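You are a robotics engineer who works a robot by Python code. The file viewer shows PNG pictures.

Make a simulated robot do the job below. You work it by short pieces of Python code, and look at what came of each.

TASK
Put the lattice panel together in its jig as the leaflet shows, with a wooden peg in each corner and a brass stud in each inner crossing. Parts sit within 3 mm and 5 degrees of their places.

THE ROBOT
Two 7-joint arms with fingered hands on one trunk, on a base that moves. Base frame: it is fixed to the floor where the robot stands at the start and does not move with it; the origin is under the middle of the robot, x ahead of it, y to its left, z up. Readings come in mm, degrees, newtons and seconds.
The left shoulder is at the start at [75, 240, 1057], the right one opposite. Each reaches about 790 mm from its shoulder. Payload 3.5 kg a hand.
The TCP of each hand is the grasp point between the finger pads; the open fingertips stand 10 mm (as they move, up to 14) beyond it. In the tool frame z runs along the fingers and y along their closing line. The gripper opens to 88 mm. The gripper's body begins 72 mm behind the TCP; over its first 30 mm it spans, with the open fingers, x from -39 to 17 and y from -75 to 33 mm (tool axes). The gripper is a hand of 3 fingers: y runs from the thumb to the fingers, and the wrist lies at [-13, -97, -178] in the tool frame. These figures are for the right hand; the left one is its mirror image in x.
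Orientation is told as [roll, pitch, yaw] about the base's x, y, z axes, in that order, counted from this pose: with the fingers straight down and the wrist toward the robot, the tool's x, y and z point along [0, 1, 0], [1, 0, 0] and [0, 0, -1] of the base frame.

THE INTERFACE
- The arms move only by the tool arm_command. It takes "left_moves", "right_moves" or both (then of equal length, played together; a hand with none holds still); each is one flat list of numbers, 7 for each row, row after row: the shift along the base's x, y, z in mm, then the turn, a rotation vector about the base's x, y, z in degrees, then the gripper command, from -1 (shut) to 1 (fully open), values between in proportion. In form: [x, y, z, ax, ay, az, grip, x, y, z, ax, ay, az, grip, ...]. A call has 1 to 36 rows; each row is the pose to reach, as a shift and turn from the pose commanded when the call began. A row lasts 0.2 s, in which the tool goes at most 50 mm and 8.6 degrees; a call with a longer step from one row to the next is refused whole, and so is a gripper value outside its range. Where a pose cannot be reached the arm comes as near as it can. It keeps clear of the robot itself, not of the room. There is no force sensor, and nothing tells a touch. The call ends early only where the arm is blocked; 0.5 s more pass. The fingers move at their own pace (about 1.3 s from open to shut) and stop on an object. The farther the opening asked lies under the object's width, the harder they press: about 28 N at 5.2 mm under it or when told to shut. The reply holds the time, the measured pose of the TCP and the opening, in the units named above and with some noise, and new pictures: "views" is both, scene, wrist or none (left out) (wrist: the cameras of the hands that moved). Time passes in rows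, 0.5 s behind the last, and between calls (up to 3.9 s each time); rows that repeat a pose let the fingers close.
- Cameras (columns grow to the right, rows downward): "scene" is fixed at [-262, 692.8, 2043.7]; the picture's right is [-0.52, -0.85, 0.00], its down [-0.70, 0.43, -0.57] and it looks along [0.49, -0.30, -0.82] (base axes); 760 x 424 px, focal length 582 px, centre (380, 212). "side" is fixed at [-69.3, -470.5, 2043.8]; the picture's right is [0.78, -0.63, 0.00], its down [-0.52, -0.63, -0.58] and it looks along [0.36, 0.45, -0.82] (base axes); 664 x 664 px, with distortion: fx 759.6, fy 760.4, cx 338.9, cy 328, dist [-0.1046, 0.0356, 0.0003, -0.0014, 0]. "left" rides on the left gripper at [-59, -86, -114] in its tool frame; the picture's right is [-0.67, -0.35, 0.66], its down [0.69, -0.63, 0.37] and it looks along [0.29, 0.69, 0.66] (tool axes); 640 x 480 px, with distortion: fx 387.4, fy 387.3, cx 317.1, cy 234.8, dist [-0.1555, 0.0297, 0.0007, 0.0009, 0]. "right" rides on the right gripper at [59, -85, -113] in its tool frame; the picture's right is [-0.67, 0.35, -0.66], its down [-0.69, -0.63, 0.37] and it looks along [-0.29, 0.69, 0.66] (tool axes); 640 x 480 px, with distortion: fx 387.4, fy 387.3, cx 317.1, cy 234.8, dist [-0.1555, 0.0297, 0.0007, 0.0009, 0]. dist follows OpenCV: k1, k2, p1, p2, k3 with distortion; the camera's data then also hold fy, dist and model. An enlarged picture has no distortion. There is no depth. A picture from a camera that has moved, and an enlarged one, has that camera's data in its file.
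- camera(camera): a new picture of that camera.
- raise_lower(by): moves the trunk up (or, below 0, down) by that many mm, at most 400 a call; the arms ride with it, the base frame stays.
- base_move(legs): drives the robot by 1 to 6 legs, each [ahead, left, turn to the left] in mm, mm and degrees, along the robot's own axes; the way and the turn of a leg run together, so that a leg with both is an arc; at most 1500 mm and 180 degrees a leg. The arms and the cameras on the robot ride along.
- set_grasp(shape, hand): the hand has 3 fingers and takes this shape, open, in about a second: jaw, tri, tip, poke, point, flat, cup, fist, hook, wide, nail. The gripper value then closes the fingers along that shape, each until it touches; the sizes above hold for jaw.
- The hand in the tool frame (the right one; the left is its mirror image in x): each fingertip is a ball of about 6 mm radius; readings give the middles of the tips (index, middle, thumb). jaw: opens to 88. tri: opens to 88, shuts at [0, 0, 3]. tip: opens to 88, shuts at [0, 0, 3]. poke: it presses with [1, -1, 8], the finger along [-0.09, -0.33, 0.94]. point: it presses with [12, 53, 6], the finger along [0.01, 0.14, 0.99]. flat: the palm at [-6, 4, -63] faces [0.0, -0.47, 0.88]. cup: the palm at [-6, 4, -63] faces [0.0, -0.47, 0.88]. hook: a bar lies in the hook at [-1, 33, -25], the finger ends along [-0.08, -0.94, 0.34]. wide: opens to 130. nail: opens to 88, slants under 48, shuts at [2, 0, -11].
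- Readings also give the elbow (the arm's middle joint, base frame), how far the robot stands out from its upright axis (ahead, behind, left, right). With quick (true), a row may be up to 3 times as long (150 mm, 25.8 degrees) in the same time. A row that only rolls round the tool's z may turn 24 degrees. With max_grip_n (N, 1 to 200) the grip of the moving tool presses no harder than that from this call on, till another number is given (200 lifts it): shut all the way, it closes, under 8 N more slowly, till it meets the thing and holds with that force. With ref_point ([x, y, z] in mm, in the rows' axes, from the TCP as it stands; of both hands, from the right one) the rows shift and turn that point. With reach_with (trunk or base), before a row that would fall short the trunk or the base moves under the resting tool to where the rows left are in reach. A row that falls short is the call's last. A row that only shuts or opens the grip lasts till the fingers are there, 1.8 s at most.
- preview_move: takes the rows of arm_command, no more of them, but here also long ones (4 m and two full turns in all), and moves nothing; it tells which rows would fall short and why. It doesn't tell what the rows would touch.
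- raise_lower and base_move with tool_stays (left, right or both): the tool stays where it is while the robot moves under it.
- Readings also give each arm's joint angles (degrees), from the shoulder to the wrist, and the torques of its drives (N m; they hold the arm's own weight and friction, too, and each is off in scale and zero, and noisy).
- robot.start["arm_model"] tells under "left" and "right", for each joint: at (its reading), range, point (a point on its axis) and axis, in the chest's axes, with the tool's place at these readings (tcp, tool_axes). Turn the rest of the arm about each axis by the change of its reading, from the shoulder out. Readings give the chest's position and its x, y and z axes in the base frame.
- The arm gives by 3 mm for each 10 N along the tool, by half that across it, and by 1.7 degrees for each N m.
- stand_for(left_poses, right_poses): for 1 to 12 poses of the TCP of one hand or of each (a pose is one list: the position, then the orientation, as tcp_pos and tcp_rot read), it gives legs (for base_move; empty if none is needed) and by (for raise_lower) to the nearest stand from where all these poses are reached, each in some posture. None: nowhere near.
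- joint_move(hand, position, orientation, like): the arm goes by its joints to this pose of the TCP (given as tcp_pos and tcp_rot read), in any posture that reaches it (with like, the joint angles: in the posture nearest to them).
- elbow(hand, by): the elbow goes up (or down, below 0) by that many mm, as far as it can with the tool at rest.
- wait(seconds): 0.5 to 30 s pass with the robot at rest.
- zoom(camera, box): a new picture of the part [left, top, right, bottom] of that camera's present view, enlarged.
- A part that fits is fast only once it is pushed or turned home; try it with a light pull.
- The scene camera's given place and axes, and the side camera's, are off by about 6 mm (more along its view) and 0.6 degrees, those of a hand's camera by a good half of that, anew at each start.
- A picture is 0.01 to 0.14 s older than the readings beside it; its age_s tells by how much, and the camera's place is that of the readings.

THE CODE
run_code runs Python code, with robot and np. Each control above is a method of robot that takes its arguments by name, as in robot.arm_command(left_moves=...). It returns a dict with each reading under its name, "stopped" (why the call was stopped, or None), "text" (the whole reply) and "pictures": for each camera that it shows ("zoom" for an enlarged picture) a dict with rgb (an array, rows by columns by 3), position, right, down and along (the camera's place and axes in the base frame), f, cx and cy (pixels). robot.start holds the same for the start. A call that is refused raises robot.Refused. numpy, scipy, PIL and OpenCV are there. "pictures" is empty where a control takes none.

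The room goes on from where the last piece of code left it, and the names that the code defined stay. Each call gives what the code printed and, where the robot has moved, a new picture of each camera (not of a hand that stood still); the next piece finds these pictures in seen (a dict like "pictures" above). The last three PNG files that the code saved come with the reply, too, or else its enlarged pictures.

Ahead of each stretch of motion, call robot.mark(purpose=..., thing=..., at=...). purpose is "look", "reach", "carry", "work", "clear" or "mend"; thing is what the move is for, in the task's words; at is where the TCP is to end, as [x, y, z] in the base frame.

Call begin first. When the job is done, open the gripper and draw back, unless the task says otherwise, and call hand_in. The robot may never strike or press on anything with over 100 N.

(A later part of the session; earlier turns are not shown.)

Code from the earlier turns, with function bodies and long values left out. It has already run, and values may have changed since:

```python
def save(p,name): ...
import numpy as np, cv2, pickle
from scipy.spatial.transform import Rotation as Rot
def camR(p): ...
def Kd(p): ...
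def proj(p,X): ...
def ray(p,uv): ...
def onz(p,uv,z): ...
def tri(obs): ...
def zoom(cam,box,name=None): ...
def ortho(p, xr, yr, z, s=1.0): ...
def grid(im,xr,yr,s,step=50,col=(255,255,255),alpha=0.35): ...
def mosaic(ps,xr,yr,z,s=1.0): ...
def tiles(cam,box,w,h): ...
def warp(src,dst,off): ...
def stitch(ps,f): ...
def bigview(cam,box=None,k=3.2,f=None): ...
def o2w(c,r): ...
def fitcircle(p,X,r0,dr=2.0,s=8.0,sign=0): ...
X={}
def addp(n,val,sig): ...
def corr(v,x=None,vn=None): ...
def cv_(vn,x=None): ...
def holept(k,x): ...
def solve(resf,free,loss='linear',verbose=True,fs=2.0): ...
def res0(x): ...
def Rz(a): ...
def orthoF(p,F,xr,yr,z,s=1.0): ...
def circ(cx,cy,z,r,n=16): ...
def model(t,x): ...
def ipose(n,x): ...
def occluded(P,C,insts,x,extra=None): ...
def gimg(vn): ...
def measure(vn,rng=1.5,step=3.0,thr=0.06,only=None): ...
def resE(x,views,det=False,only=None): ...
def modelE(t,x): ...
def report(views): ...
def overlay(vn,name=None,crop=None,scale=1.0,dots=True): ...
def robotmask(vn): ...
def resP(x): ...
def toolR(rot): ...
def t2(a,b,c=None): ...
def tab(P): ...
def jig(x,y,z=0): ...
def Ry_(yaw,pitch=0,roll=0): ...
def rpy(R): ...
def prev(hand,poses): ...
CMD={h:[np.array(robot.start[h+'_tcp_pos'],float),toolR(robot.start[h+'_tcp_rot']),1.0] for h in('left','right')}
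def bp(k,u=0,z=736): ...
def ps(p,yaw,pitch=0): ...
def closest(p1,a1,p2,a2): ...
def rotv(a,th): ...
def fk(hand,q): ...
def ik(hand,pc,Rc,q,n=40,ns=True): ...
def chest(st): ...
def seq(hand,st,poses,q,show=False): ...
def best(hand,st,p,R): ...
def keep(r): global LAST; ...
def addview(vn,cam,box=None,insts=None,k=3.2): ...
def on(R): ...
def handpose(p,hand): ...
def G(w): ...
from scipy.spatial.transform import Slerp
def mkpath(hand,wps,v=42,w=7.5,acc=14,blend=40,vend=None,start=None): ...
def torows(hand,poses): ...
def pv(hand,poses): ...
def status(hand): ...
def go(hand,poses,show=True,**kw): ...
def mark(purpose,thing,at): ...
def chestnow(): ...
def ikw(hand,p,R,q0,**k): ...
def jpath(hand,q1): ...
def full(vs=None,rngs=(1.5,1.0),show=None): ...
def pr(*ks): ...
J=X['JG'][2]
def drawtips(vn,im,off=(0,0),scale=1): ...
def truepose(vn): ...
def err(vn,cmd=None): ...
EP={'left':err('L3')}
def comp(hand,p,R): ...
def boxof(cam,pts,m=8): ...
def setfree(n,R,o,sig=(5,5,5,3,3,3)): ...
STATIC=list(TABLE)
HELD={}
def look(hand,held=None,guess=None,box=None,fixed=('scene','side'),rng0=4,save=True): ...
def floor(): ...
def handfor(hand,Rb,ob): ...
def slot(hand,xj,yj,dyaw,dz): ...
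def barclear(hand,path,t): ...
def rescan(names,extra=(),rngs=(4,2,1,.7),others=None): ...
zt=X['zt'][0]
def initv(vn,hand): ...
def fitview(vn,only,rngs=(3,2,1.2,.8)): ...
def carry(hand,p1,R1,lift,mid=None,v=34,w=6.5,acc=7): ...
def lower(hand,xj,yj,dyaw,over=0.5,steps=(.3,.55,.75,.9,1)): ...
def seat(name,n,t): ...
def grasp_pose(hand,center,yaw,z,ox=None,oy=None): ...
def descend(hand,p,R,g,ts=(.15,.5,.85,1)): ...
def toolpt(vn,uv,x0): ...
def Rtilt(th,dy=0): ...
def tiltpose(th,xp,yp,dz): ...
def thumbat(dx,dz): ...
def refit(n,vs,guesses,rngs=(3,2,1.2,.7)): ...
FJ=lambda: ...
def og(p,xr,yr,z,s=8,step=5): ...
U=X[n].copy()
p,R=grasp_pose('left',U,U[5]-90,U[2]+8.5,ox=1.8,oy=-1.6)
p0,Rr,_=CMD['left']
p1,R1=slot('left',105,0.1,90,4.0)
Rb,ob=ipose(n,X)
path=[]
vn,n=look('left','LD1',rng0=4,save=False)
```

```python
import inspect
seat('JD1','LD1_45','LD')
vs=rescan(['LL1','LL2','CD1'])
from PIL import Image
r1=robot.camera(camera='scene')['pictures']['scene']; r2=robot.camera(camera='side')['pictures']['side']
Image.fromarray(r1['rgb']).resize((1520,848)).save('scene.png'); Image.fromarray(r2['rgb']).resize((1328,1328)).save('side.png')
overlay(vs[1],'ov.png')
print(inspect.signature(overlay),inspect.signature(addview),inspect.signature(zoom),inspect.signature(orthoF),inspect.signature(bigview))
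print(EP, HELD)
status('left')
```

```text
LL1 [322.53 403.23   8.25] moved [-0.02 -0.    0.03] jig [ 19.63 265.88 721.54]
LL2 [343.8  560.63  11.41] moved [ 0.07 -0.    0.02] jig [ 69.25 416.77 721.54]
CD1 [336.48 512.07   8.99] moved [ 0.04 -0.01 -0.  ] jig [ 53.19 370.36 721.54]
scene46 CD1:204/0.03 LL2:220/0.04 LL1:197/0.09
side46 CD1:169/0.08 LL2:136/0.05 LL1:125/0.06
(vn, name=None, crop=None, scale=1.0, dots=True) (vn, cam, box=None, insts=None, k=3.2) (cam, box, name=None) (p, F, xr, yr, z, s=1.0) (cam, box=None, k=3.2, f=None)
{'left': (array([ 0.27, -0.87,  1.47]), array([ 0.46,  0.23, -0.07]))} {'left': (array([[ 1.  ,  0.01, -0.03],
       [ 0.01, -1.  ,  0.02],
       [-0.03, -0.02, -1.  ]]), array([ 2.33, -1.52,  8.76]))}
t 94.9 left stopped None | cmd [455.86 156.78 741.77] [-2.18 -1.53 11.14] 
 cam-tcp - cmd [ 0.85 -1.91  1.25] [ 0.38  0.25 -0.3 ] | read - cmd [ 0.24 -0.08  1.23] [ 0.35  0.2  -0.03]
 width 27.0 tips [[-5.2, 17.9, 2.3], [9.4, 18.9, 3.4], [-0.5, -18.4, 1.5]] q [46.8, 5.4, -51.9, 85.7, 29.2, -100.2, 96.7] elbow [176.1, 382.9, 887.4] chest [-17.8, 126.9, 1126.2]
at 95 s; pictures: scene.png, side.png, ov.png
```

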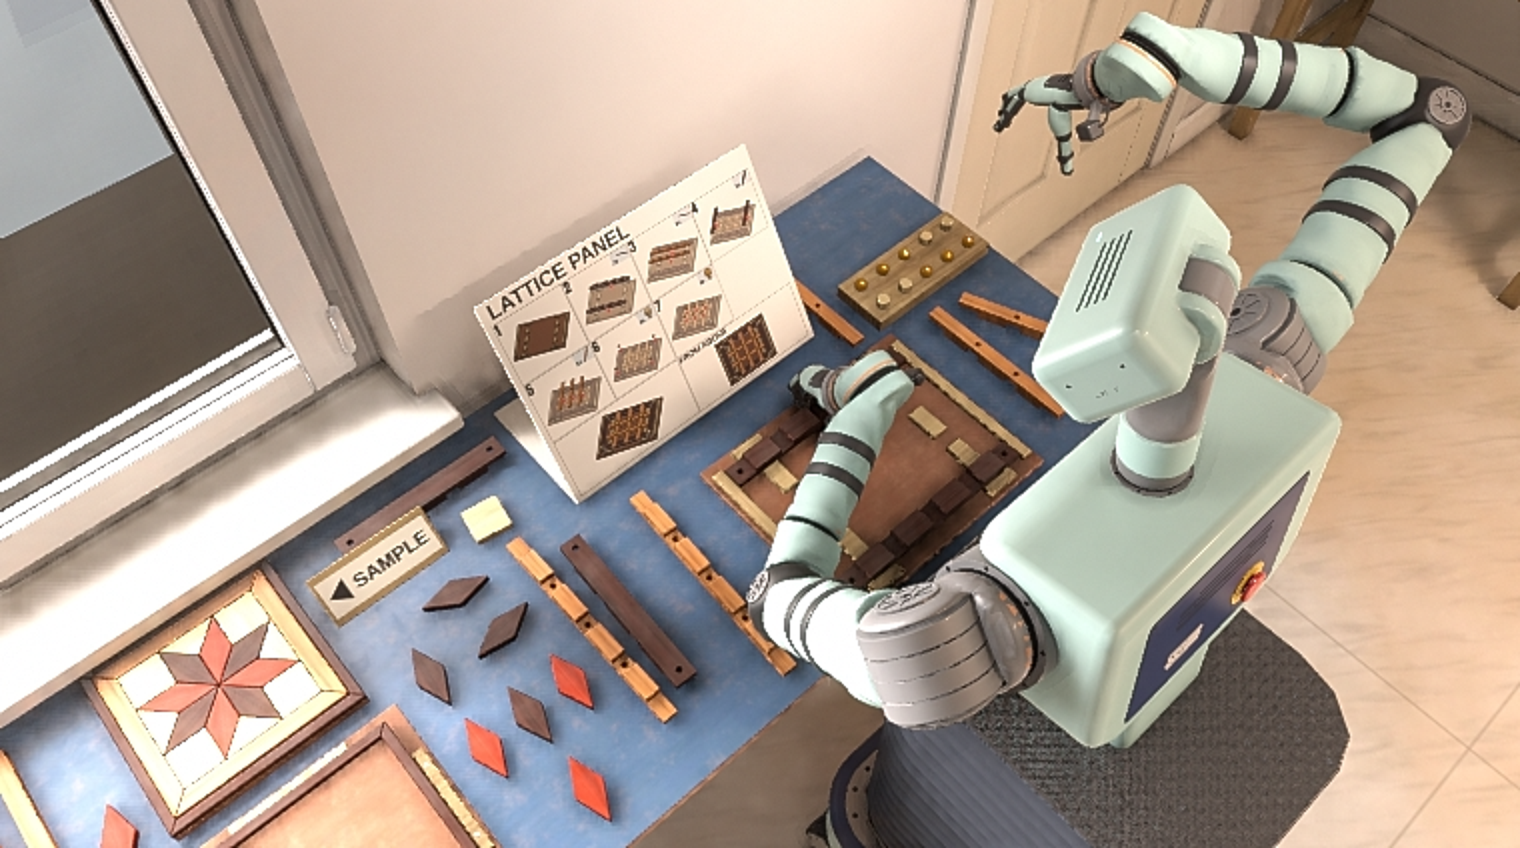

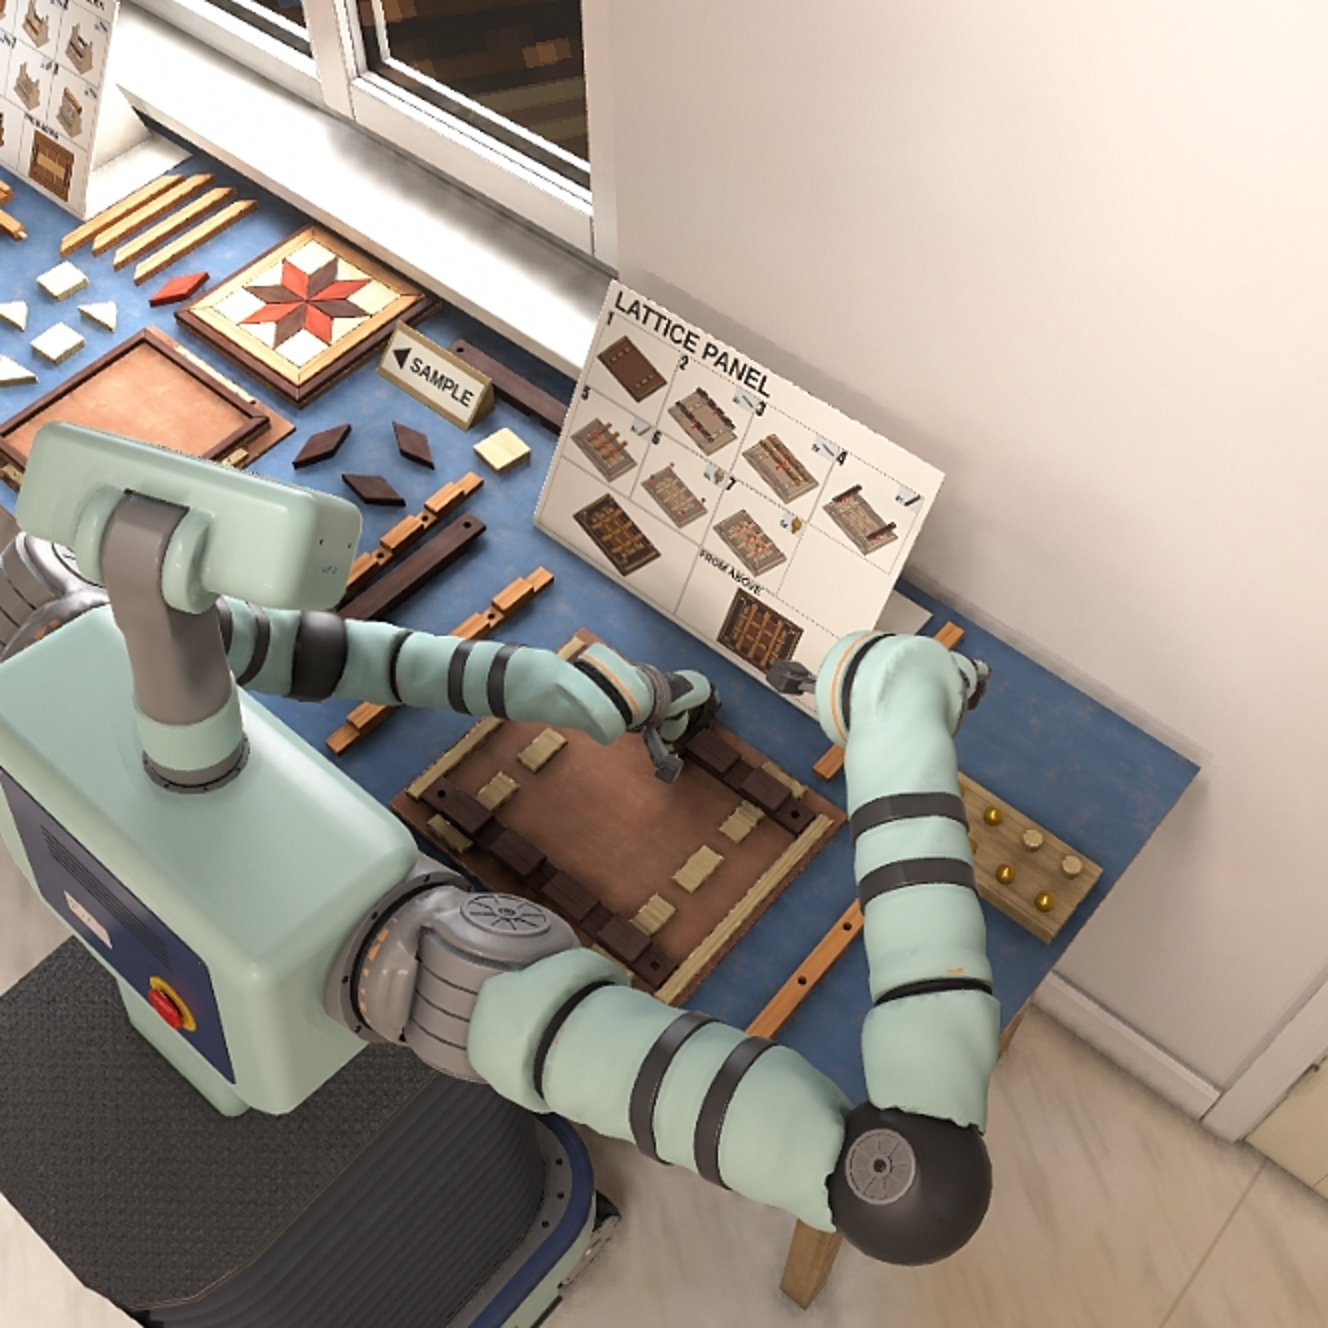

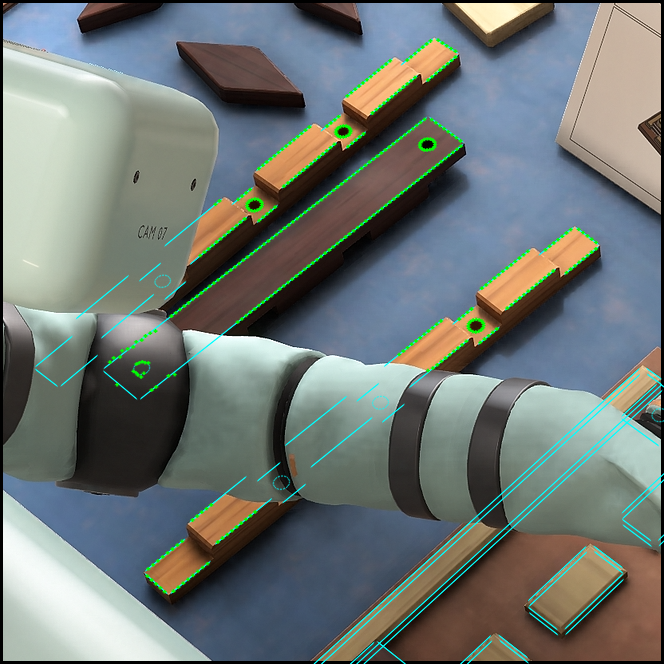

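```python
p0,R0_,_=CMD['left']
ph,Rh_=grasp_pose('left',bp('LL1'),X['LL1'][2]-90,zt+9.3+26)
up=p0+[0,0,48]
pathA=[(p0,R0_,G(42)),(p0+[0,0,6],R0_,G(42)),(p0+[0,0,20],R0_,G(42))]
pathB=mkpath('left',[(up+[0,0,8],R0_,G(42),22),(np.r_[ph[:2],up[2]+8],Rh_,G(34),25),(ph,Rh_,G(34))],start=(p0+[0,0,20],R0_,G(42)))
path=pathA+pathB
for p,R,g in path: print(tab(p).round(1),rpy(R).round(1),round(g,2))
print(pv('left',path))
```

```text
[105.8  -0.7 741.8] [0. 0. 0.] -0.05
[105.8  -0.7 747.8] [0. 0. 0.] -0.05
[105.8  -0.7 761.8] [0. 0. 0.] -0.05
[105.8  -0.7 769.8] [0. 0. 0.] -0.05
[105.1   1.4 789.9] [-0.  -0.  -0.6] -0.05
[ 99.   19.9 797.8] [-0.  -0.  -6.3] -0.06
[ 91.4  42.8 797.8] [ -0.   -0.1 -13.4] -0.08
[ 83.9  65.8 797.8] [ -0.   -0.1 -20.4] -0.09
[ 76.3  88.7 797.8] [ -0.   -0.2 -27.5] -0.11
[ 68.8 111.6 797.8] [ -0.   -0.2 -34.5] -0.12
[ 61.2 134.6 797.8] [ -0.   -0.3 -41.5] -0.14
[ 53.7 157.5 797.8] [  0.   -0.3 -48.6] -0.15
[ 46.1 180.4 797.8] [  0.   -0.4 -55.6] -0.17
[ 38.5 203.4 797.8] [  0.1  -0.4 -62.7] -0.18
[ 31.  226.3 797.8] [  0.1  -0.4 -69.7] -0.2
[ 23.5 249.2 797.8] [  0.1  -0.5 -76.7] -0.22
[ 18.3 264.7 782. ] [  0.2  -0.5 -81.5] -0.23
[ 18.1 265.4 762.6] [  0.2  -0.5 -81.7] -0.23
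[ 18.1 265.4 755.5] [  0.2  -0.5 -81.7] -0.23
every row is in reach
at 95 s; pictures: scene, side
```

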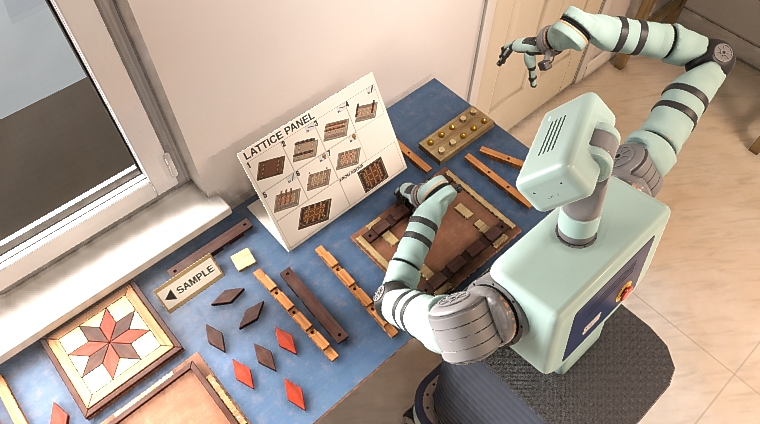

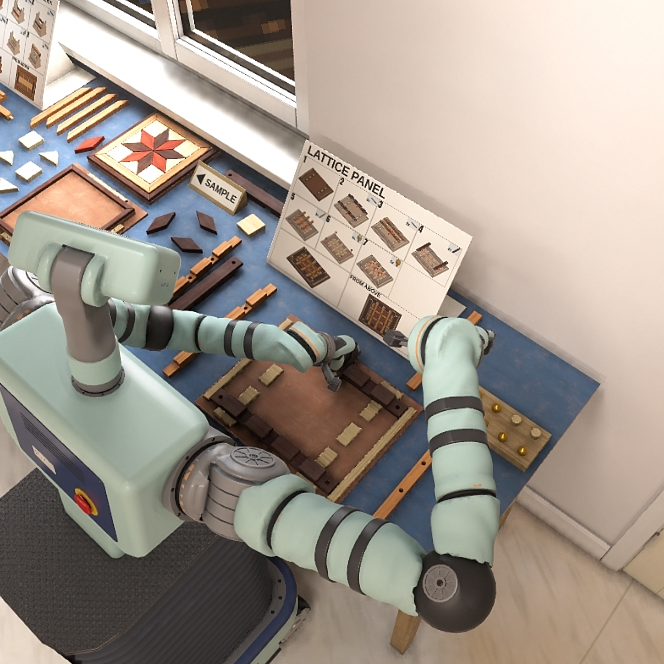

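```python
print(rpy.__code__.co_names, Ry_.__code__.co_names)
R0_=np.array([[0,1,0],[1,0,0],[0,0,-1.]])
print(rpy(CMD['left'][1]), rpy(CMD['right'][1]), Ry_(0))
import types
used=set()
def names(c):
    s=set(c.co_names)
    for k in c.co_consts:
        if isinstance(k,types.CodeType): s|=names(k)
    return s
for k,f in list(globals().items()):
    if isinstance(f,types.FunctionType) and f.__globals__ is globals():
        used|={n for n in names(f.__code__) if n in globals() and not isinstance(globals()[n],(types.FunctionType,types.ModuleType))}
print(sorted(used))
```

```text
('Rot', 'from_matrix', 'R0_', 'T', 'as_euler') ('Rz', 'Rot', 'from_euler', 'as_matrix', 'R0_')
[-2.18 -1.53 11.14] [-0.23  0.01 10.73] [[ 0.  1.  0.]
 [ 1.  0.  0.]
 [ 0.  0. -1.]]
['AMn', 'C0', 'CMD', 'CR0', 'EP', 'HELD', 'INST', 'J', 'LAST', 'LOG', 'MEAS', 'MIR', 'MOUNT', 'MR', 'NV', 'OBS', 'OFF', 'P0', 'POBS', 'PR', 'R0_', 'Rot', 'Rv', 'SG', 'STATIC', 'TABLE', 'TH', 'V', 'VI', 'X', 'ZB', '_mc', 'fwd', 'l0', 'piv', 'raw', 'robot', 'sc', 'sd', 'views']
at 95 s; pictures: none, as the robot has not moved
```

```python
pa,Ra,_=CMD['left']
ph,Rh_=grasp_pose('left',bp('LL1'),X['LL1'][2]-90,zt+9.3+26)
pathA=[(pa,Ra,G(42)),(pa+[0,0,7],Ra,G(42)),(pa+[0,0,24],Ra,G(42))]
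pathB=mkpath('left',[(pa+[0,0,54],Ra,G(42),22),(np.r_[ph[:2],pa[2]+54],Rh_,G(34),25),(ph,Rh_,G(34))],start=(pa+[0,0,24],Ra,G(42)))
for p,R,g in pathA+pathB: print(tab(p).round(1),rpy(R).round(1),round(g,2))
ok=pv('left',pathA+pathB); print(repr(ok))
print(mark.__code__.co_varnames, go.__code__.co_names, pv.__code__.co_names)
```

```text
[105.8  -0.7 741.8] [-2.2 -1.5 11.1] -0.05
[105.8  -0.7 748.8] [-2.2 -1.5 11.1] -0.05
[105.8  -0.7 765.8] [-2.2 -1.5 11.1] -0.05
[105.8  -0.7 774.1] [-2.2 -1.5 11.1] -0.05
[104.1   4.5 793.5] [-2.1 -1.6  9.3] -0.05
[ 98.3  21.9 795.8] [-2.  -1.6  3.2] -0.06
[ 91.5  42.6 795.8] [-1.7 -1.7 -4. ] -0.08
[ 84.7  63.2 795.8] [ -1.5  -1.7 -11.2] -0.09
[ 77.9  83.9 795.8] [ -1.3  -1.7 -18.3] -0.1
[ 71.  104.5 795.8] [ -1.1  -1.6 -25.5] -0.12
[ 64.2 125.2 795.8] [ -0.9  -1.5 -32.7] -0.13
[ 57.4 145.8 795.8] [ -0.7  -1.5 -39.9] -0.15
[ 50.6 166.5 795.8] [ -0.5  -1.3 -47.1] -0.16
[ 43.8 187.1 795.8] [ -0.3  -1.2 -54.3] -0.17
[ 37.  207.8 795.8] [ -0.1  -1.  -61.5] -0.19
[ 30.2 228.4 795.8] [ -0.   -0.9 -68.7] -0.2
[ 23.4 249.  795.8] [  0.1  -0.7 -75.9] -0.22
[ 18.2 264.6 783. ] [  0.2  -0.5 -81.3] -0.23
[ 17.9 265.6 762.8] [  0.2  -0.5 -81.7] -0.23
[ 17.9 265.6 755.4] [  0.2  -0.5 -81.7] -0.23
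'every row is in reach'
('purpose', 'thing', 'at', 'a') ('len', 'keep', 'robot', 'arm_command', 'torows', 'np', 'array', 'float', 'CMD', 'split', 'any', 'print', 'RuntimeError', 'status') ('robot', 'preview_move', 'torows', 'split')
at 95 s; pictures: scene, side
```

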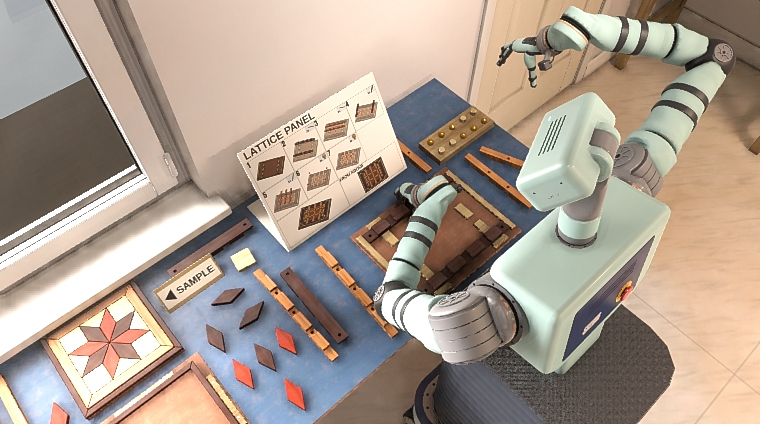

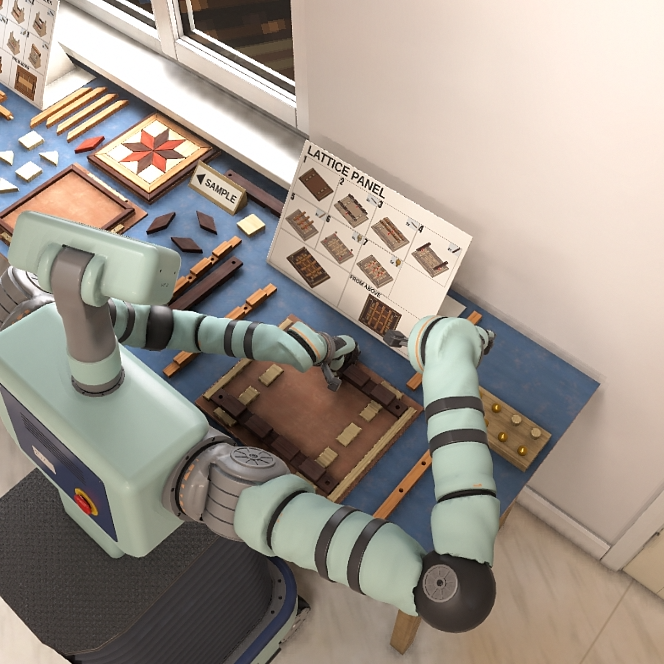

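```python
mark('clear','far dark long rail',pa+[0,0,24])
go('left',pathA[:1],show=False)
mark('reach','light long bar',ph)
go('left',pathA[1:]+pathB)
HELD.pop('left',None)
vn,n=look('left')
print(EP)
rescan(['JD1'][:0]+['LL1'])
```

```text
NOTE ["left joints allow a turn about the tool's z of: [140.0, -30.0]"]
NOTE ["left joints allow a turn about the tool's z of: [210.0, -170.0]"]
t 100.9 left stopped None | cmd [320.85 402.68 755.37] [  0.16  -0.49 -81.68] 
 cam-tcp - cmd [ 1.29 -1.04  0.21] [ 0.    0.02 -0.14] | read - cmd [0.95 0.22 0.33] [ 0.08  0.07 -0.12]
 width 35.7 tips [[-4.6, 23.1, 2.4], [8.6, 22.9, 2.4], [0.0, -23.9, 1.3]] q [37.0, 62.7, -46.1, 104.9, 113.8, -67.3, -42.3] elbow [72.8, 632.2, 997.1] chest [-20.2, 129.0, 1125.8]
L47 hand err [ 0.25 -1.27  1.1 ] [ 0.07  0.04 -0.09] v [-0.03 -1.32 -0.79 -0.08  0.04 -0.02]
L47 CL1:158/0.18 CL2:150/0.15 CL3:5/0.16 JG:580/0.38 LL1:165/0.04 JD2:65/0.15 JD1:57/0.18
{'left': (array([ 0.25, -1.27,  1.1 ]), array([ 0.07,  0.04, -0.09]))}
LL1 [322.54 403.26   8.27] moved [0.   0.03 0.02] jig [ 19.64 265.91 721.54]
scene48 LL1:136/0.11
side48 LL1:190/0.05
at 101 s; pictures: scene, left, side, a.png
```

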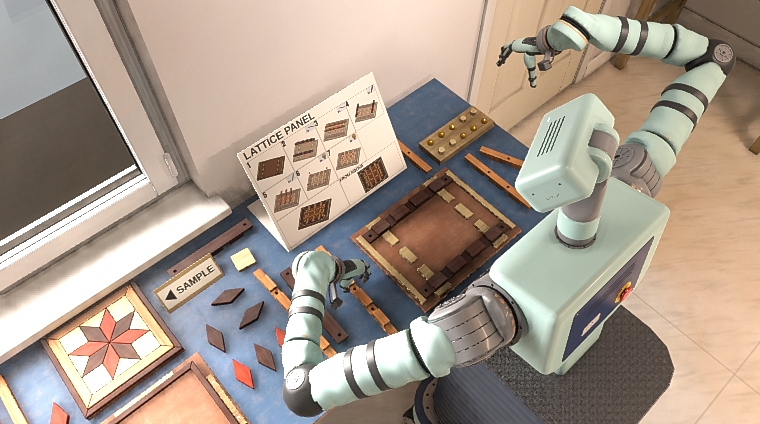

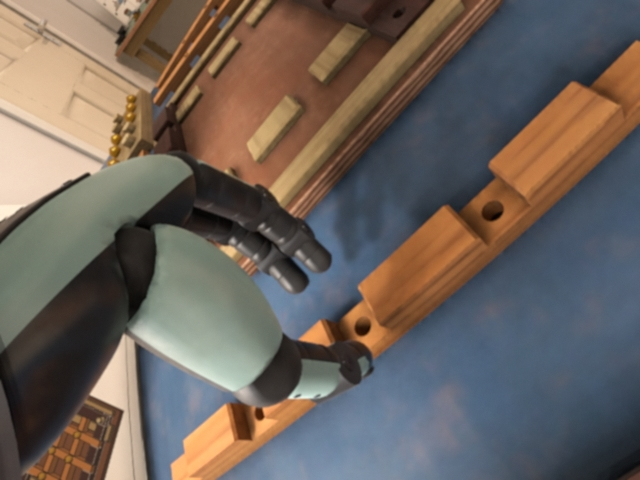

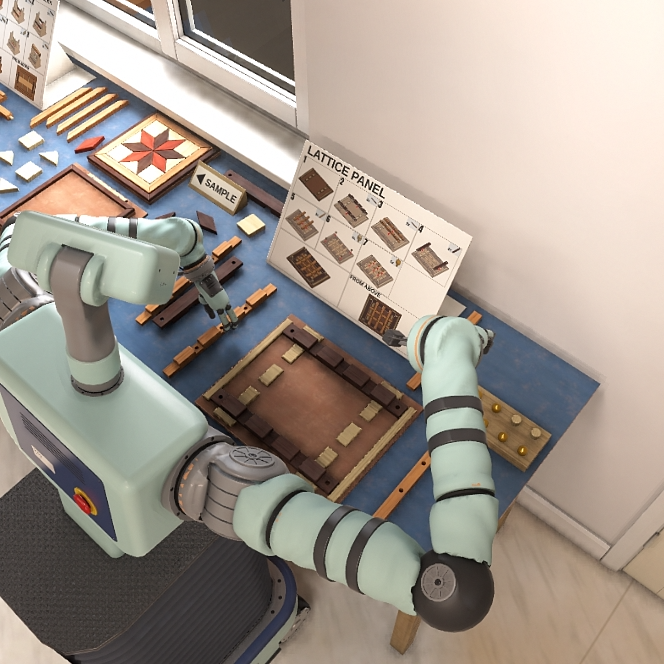

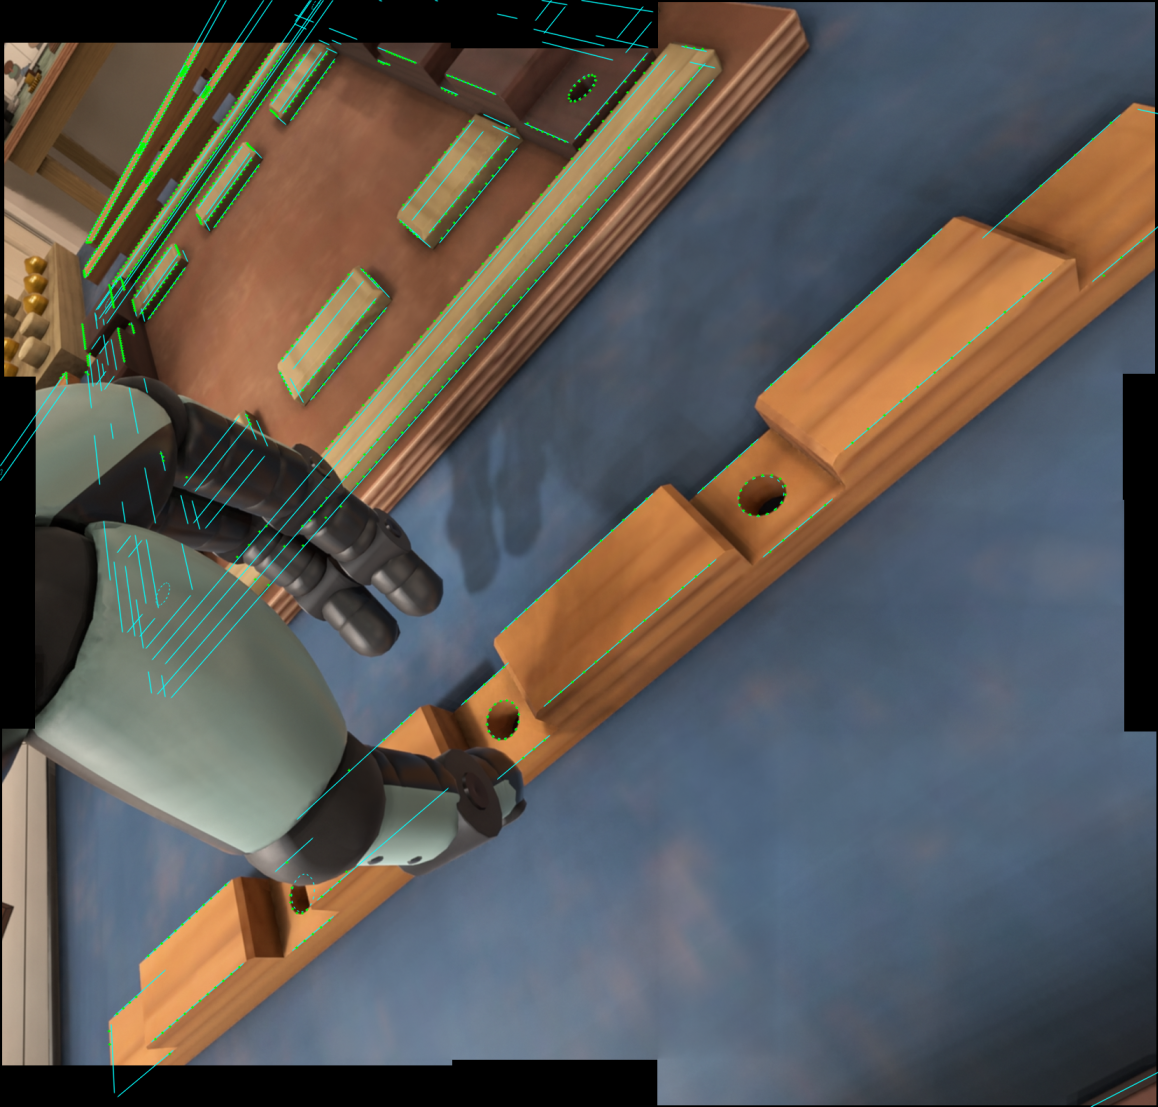

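```python
pg,Rg=grasp_pose('left',bp('LL1'),X['LL1'][2]-90,zt+8.9)
mark('reach','light long bar',pg)
path=descend('left',pg,Rg,G(34))+[(pg,Rg,-1)]
go('left',path,max_grip_n=9)
STATIC.remove('LL1')
vn,n=look('left','LL1',ipose('LL1',X))
print(HELD, X[n], tab(X[n][:3]))
```

```text
NOTE ["left joints allow a turn about the tool's z of: [210.0, -170.0]"]
t 103.5 left stopped None | cmd [320.87 403.12 729.34] [  0.03  -0.08 -81.64] 
 cam-tcp - cmd [ 0.54 -2.51  0.61] [-0.04  0.29 -0.13] | read - cmd [ 1.83 -0.62  1.26] [-0.07  0.33 -0.16]
 width 17.1 tips [[-4.6, 12.6, 2.4], [9.2, 13.1, 2.6], [0.6, -17.2, 1.2]] q [35.8, 60.1, -47.1, 101.4, 112.0, -66.6, -44.8] elbow [72.7, 626.4, 982.8] chest [-20.1, 128.9, 1125.8]
L49 hand err [-0.29 -0.63  1.85] [-0.05  0.38 -0.16] v [ 0.06  0.55 -2.37  0.05  0.06 -0.05]
 joint: hand err [-0.13 -1.62  1.47] [-0.07  0.32 -0.12]
LL1_49 [322.35 404.33 721.53  -0.16  -0.01   8.46] in jig [ 19.66 267.   721.53] yaw-J -2.05 | in hand [ 2.05 -2.59  9.26] [90.22 -0.3  -0.07]
L49 CL1:141/0.19 CL2:114/0.15 CL3:10/0.25 JG:514/0.38 JD2:8/0.20 JD1:75/0.12 LL1_49:146/0.03
scene49 LL1_49:140/0.14
side49 LL1_49:182/0.05
{'left': (array([[ 1.  , -0.  , -0.01],
       [-0.  , -1.  , -0.  ],
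       [-0.01,  0.  , -1.  ]]), array([ 2.05, -2.59,  9.26]))} [322.35 404.33 721.53  -0.16  -0.01   8.46] [ 19.66 267.   721.53]
at 103 s; pictures: scene, left, side, a.png, b.png, c.png
```

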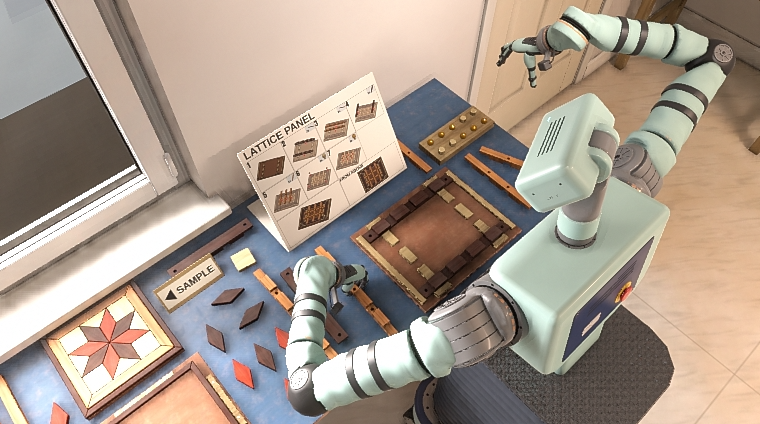

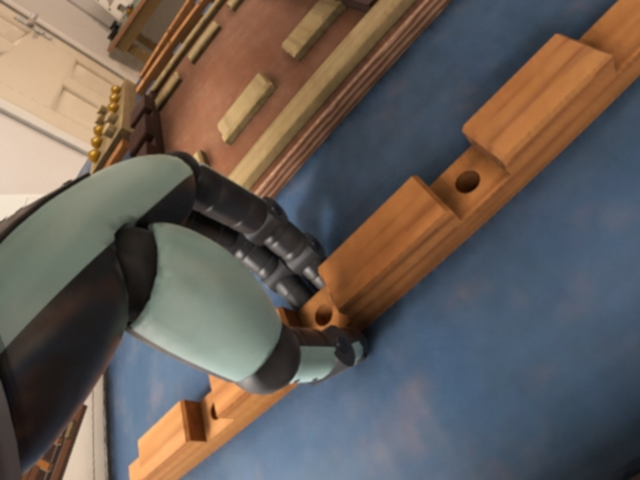

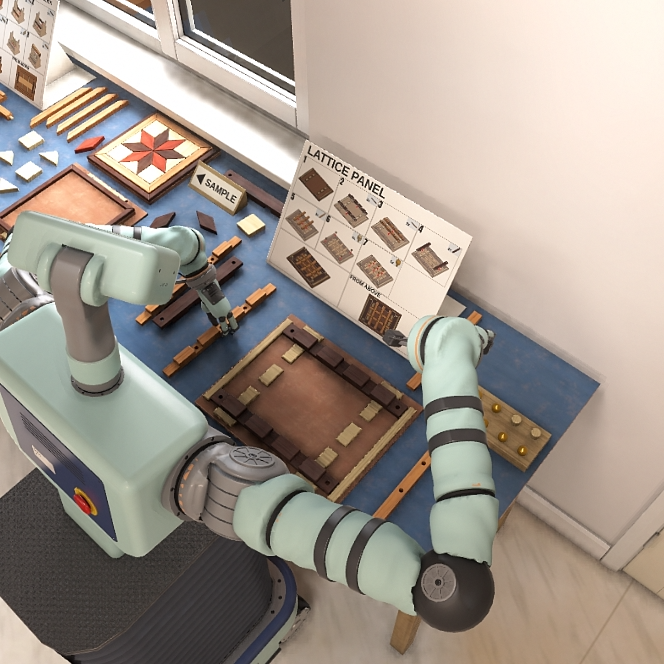

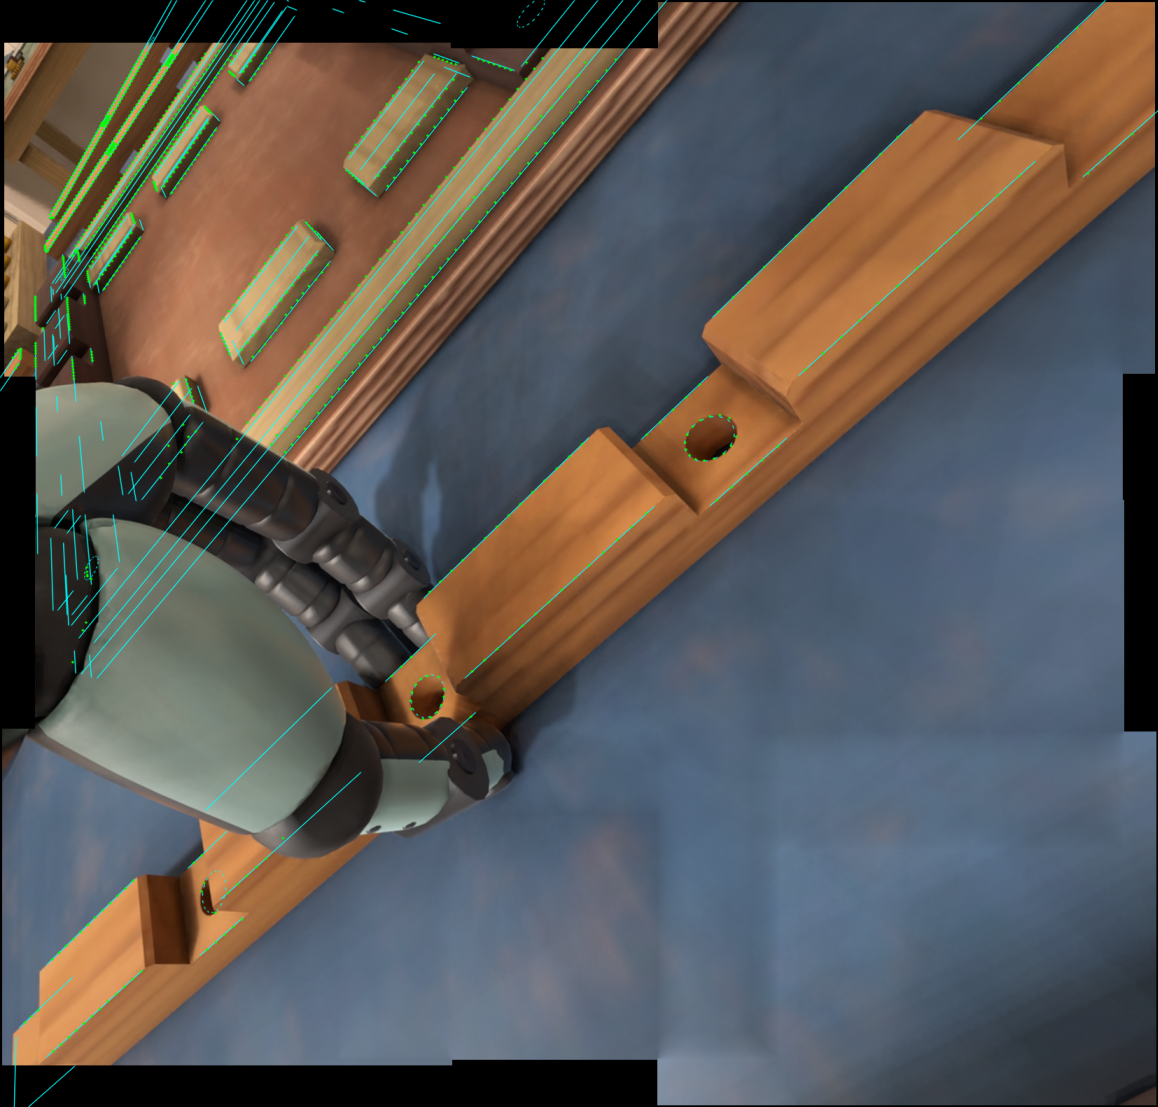

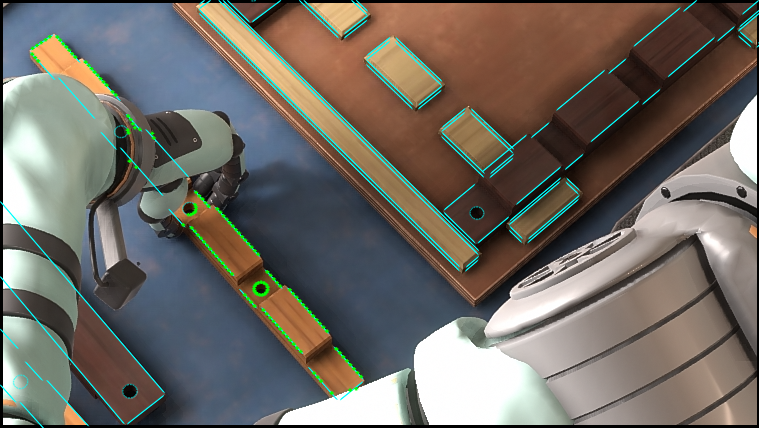

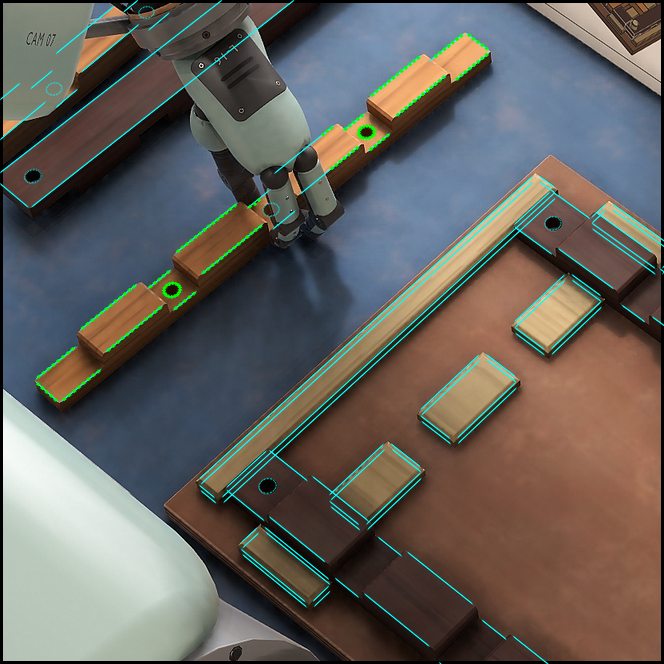

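```python
p1,R1=slot('left',35,0,90,7.4+9)
path=carry('left',p1,R1,58)
barclear('left',path,'LL'); ok=pv('left',path); print(ok)
if ok=='every row is in reach':
    mark('carry','light long bar',p1)
    go('left',path)
    vn,n=look('left','LL1')
```

```text
[ 18. 266. 735.] x -135.0 175.0 y 253.0 284.0 z 724.0
[ 18. 266. 747.] x -135.0 175.0 y 253.0 284.0 z 736.0
[ 18. 266. 765.] x -135.0 175.0 y 253.0 284.0 z 755.0
[ 19. 258. 786.] x -134.0 176.0 y 249.0 273.0 z 776.0
[ 20. 241. 787.] x -133.0 177.0 y 215.0 272.0 z 777.0
[ 21. 222. 787.] x -130.0 176.0 y 180.0 270.0 z 777.0
[ 23. 204. 787.] x -126.0 173.0 y 146.0 268.0 z 777.0
[ 24. 186. 787.] x -119.0 168.0 y 112.0 265.0 z 777.0
[ 25. 167. 787.] x -111.0 162.0 y 79.0 262.0 z 777.0
[ 27. 149. 787.] x -100.0 154.0 y 48.0 256.0 z 777.0
[ 28. 130. 787.] x -89.0 145.0 y 17.0 250.0 z 777.0
[ 30. 112. 787.] x -76.0 134.0 y -12.0 242.0 z 778.0
[ 31.  94. 787.] x -61.0 121.0 y -40.0 233.0 z 778.0
[ 32.  75. 787.] x -46.0 108.0 y -66.0 222.0 z 778.0
[ 34.  57. 787.] x -29.0 93.0 y -90.0 209.0 z 778.0
[ 35.  38. 787.] x -12.0 78.0 y -112.0 194.0 z 778.0
[ 36.  21. 787.] x 4.0 64.0 y -131.0 178.0 z 778.0
[ 37.   8. 787.] x 18.0 52.0 y -145.0 165.0 z 777.0
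[ 38.   0. 774.] x 25.0 46.0 y -153.0 157.0 z 764.0
[ 38.  -0. 763.] x 25.0 46.0 y -153.0 156.0 z 753.0
[ 38.  -0. 758.] x 25.0 46.0 y -153.0 156.0 z 749.0
every row is in reach
NOTE ["left joints allow a turn about the tool's z of: [310.0, -20.0]"]
t 108.0 left stopped None | cmd [389.17 144.72 758.3 ] [-0.29 -0.26 10.41] 
 cam-tcp - cmd [ 1.31 -1.9  -1.08] [-0.14  0.07 -0.13] | read - cmd [ 0.83 -1.12  0.6 ] [-0.13  0.14 -0.11]
 width 15.5 tips [[-4.6, 12.6, 2.4], [9.9, 11.9, 3.0], [-0.2, -16.7, 1.6]] q [41.3, 5.6, -55.7, 99.4, 33.9, -116.7, 105.5] elbow [150.3, 385.1, 871.2] chest [-19.2, 126.7, 1126.8]
L50 hand err [ 0.18 -0.67  0.64] [-0.03  0.08  0.12] v [-1.35  0.36 -1.27 -0.2  -0.18 -0.09]
 joint: hand err [ 0.08 -0.57  0.59] [-0.03 -0.    0.1 ]
LL1_50 [385.88 145.2  750.12   0.96   0.88  99.95] in jig [ 34.87   0.63 750.12] yaw-J 89.44 | in hand [ 1.69 -3.15  8.74] [89.45  0.56  1.22]
L50 CL3:30/0.07 JG:79/0.18 JD1:138/0.05 LL1_50:152/0.04
scene50 LL1_50:121/0.05
side50 LL1_50:122/0.13
at 108 s; pictures: scene, left, side, a.png, b.png, c.png
```

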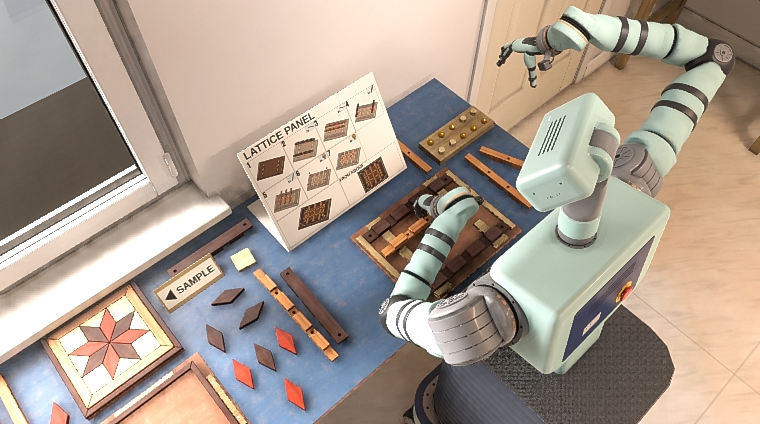

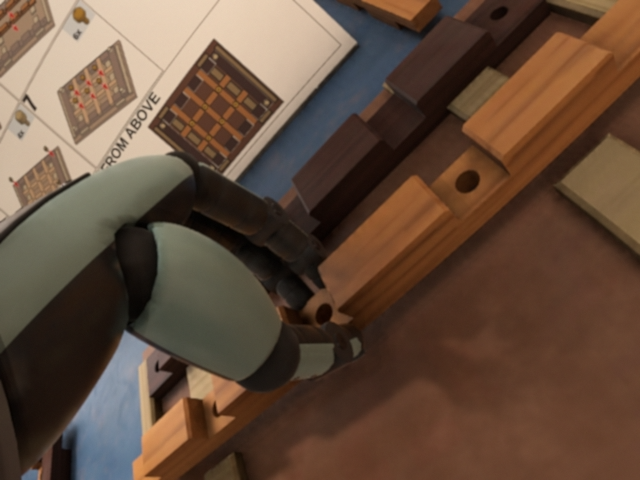

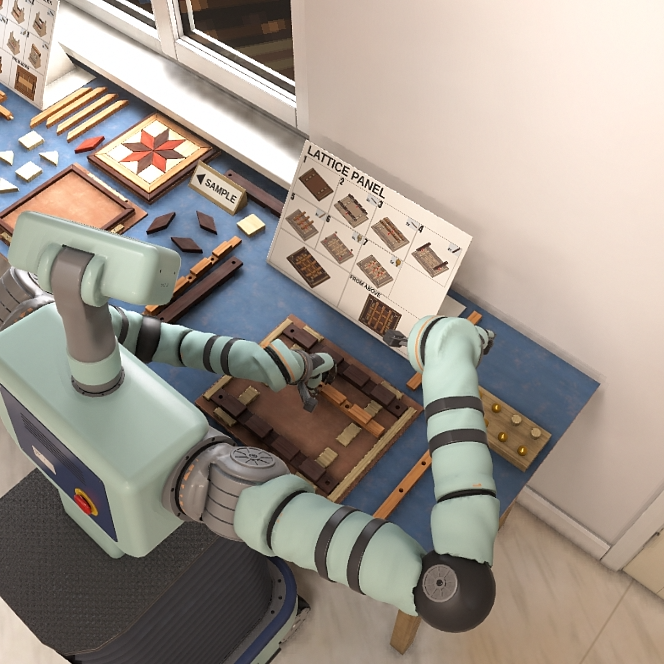

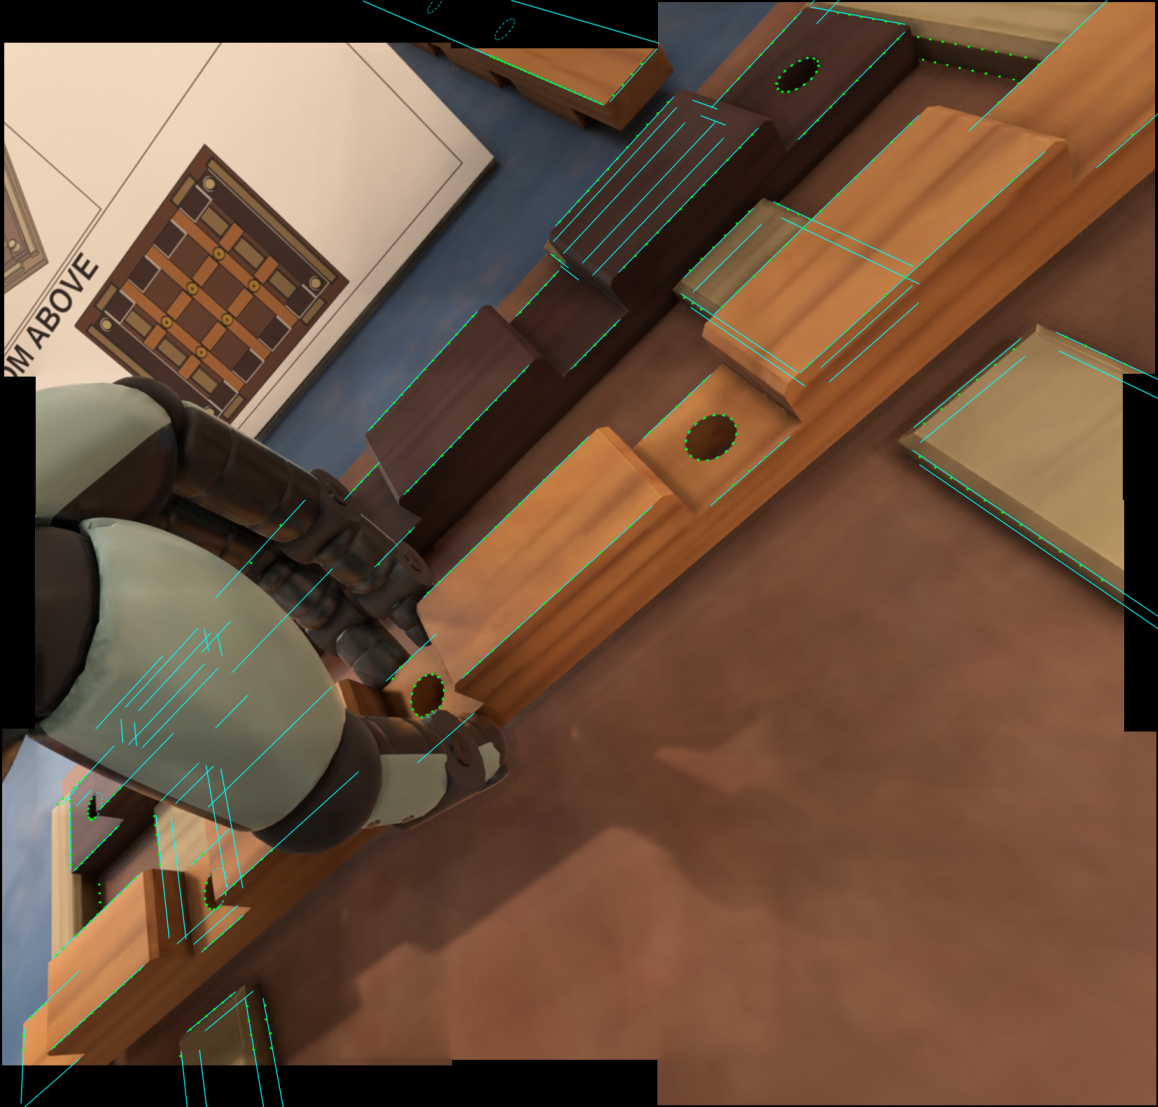

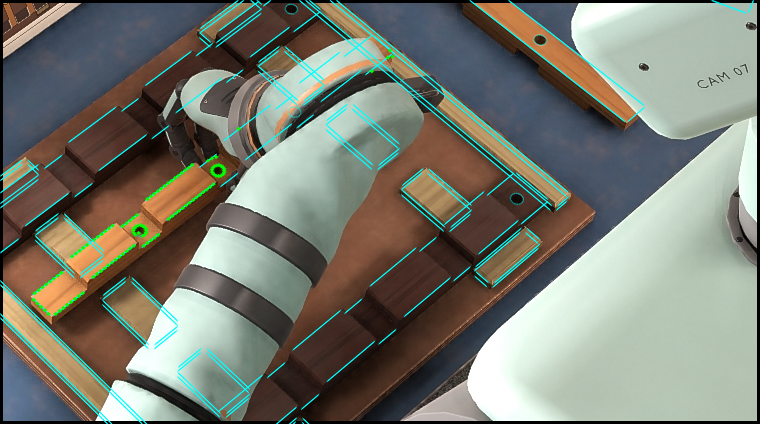

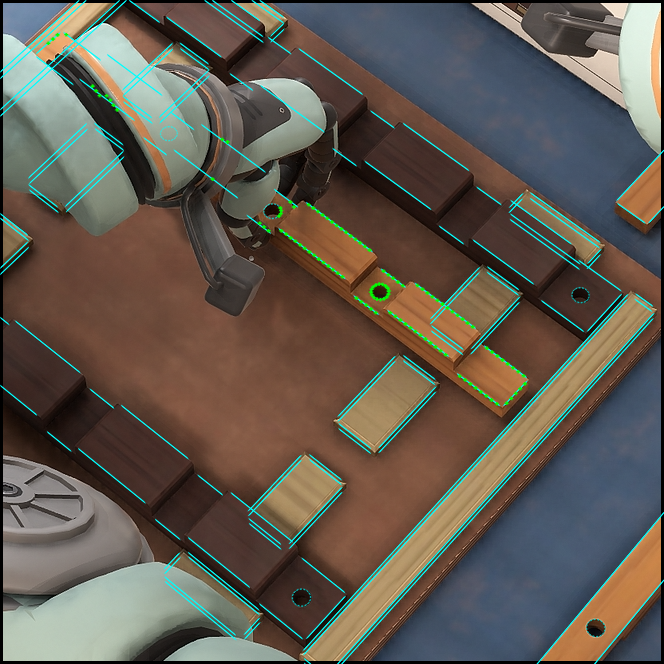

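```python
path=lower('left',35,0.1,90,over=0.2,steps=(.2,.38,.55,.78,1))
mark('carry','light long bar',path[-1][0])
go('left',path)
vn,n=look('left','LL1')
```

```text
NOTE ["left joints allow a turn about the tool's z of: [200.0, -30.0]"]
t 109.5 left stopped None | cmd [389.28 144.1  742.1 ] [ 0.58 -1.23 10.96] 
 cam-tcp - cmd [ 0.77 -2.28  1.1 ] [ 0.17  0.15 -0.13] | read - cmd [ 1.32 -1.5   0.1 ] [ 0.27  0.29 -0.16]
 width 15.2 tips [[-5.3, 11.6, 3.4], [9.9, 11.9, 3.0], [-0.2, -16.7, 1.6]] q [41.3, 5.4, -57.9, 96.6, 31.0, -114.4, 106.1] elbow [153.3, 381.8, 868.1] chest [-19.4, 126.5, 1126.8]
L51 hand err [ 0.88 -1.3   1.38] [ 0.24  0.18 -0.01] v [-0.72  0.05  0.36 -0.12 -0.08 -0.02]
 joint: hand err [ 0.61 -1.23  1.43] [ 0.2   0.08 -0.09]
LL1_51 [386.41 144.04 734.73   0.13  -0.11 100.47] in jig [ 35.18  -0.61 734.73] yaw-J 89.96 | in hand [ 1.68 -3.37  8.75] [89.6   0.69  1.32]
L51 JG:115/0.23 JD1:112/0.06 CL3:4/0.38 LL1_51:152/0.05
scene51 LL1_51:121/0.04
side51 LL1_51:120/0.10
at 109 s; pictures: scene, left, side, a.png, b.png, c.png
```

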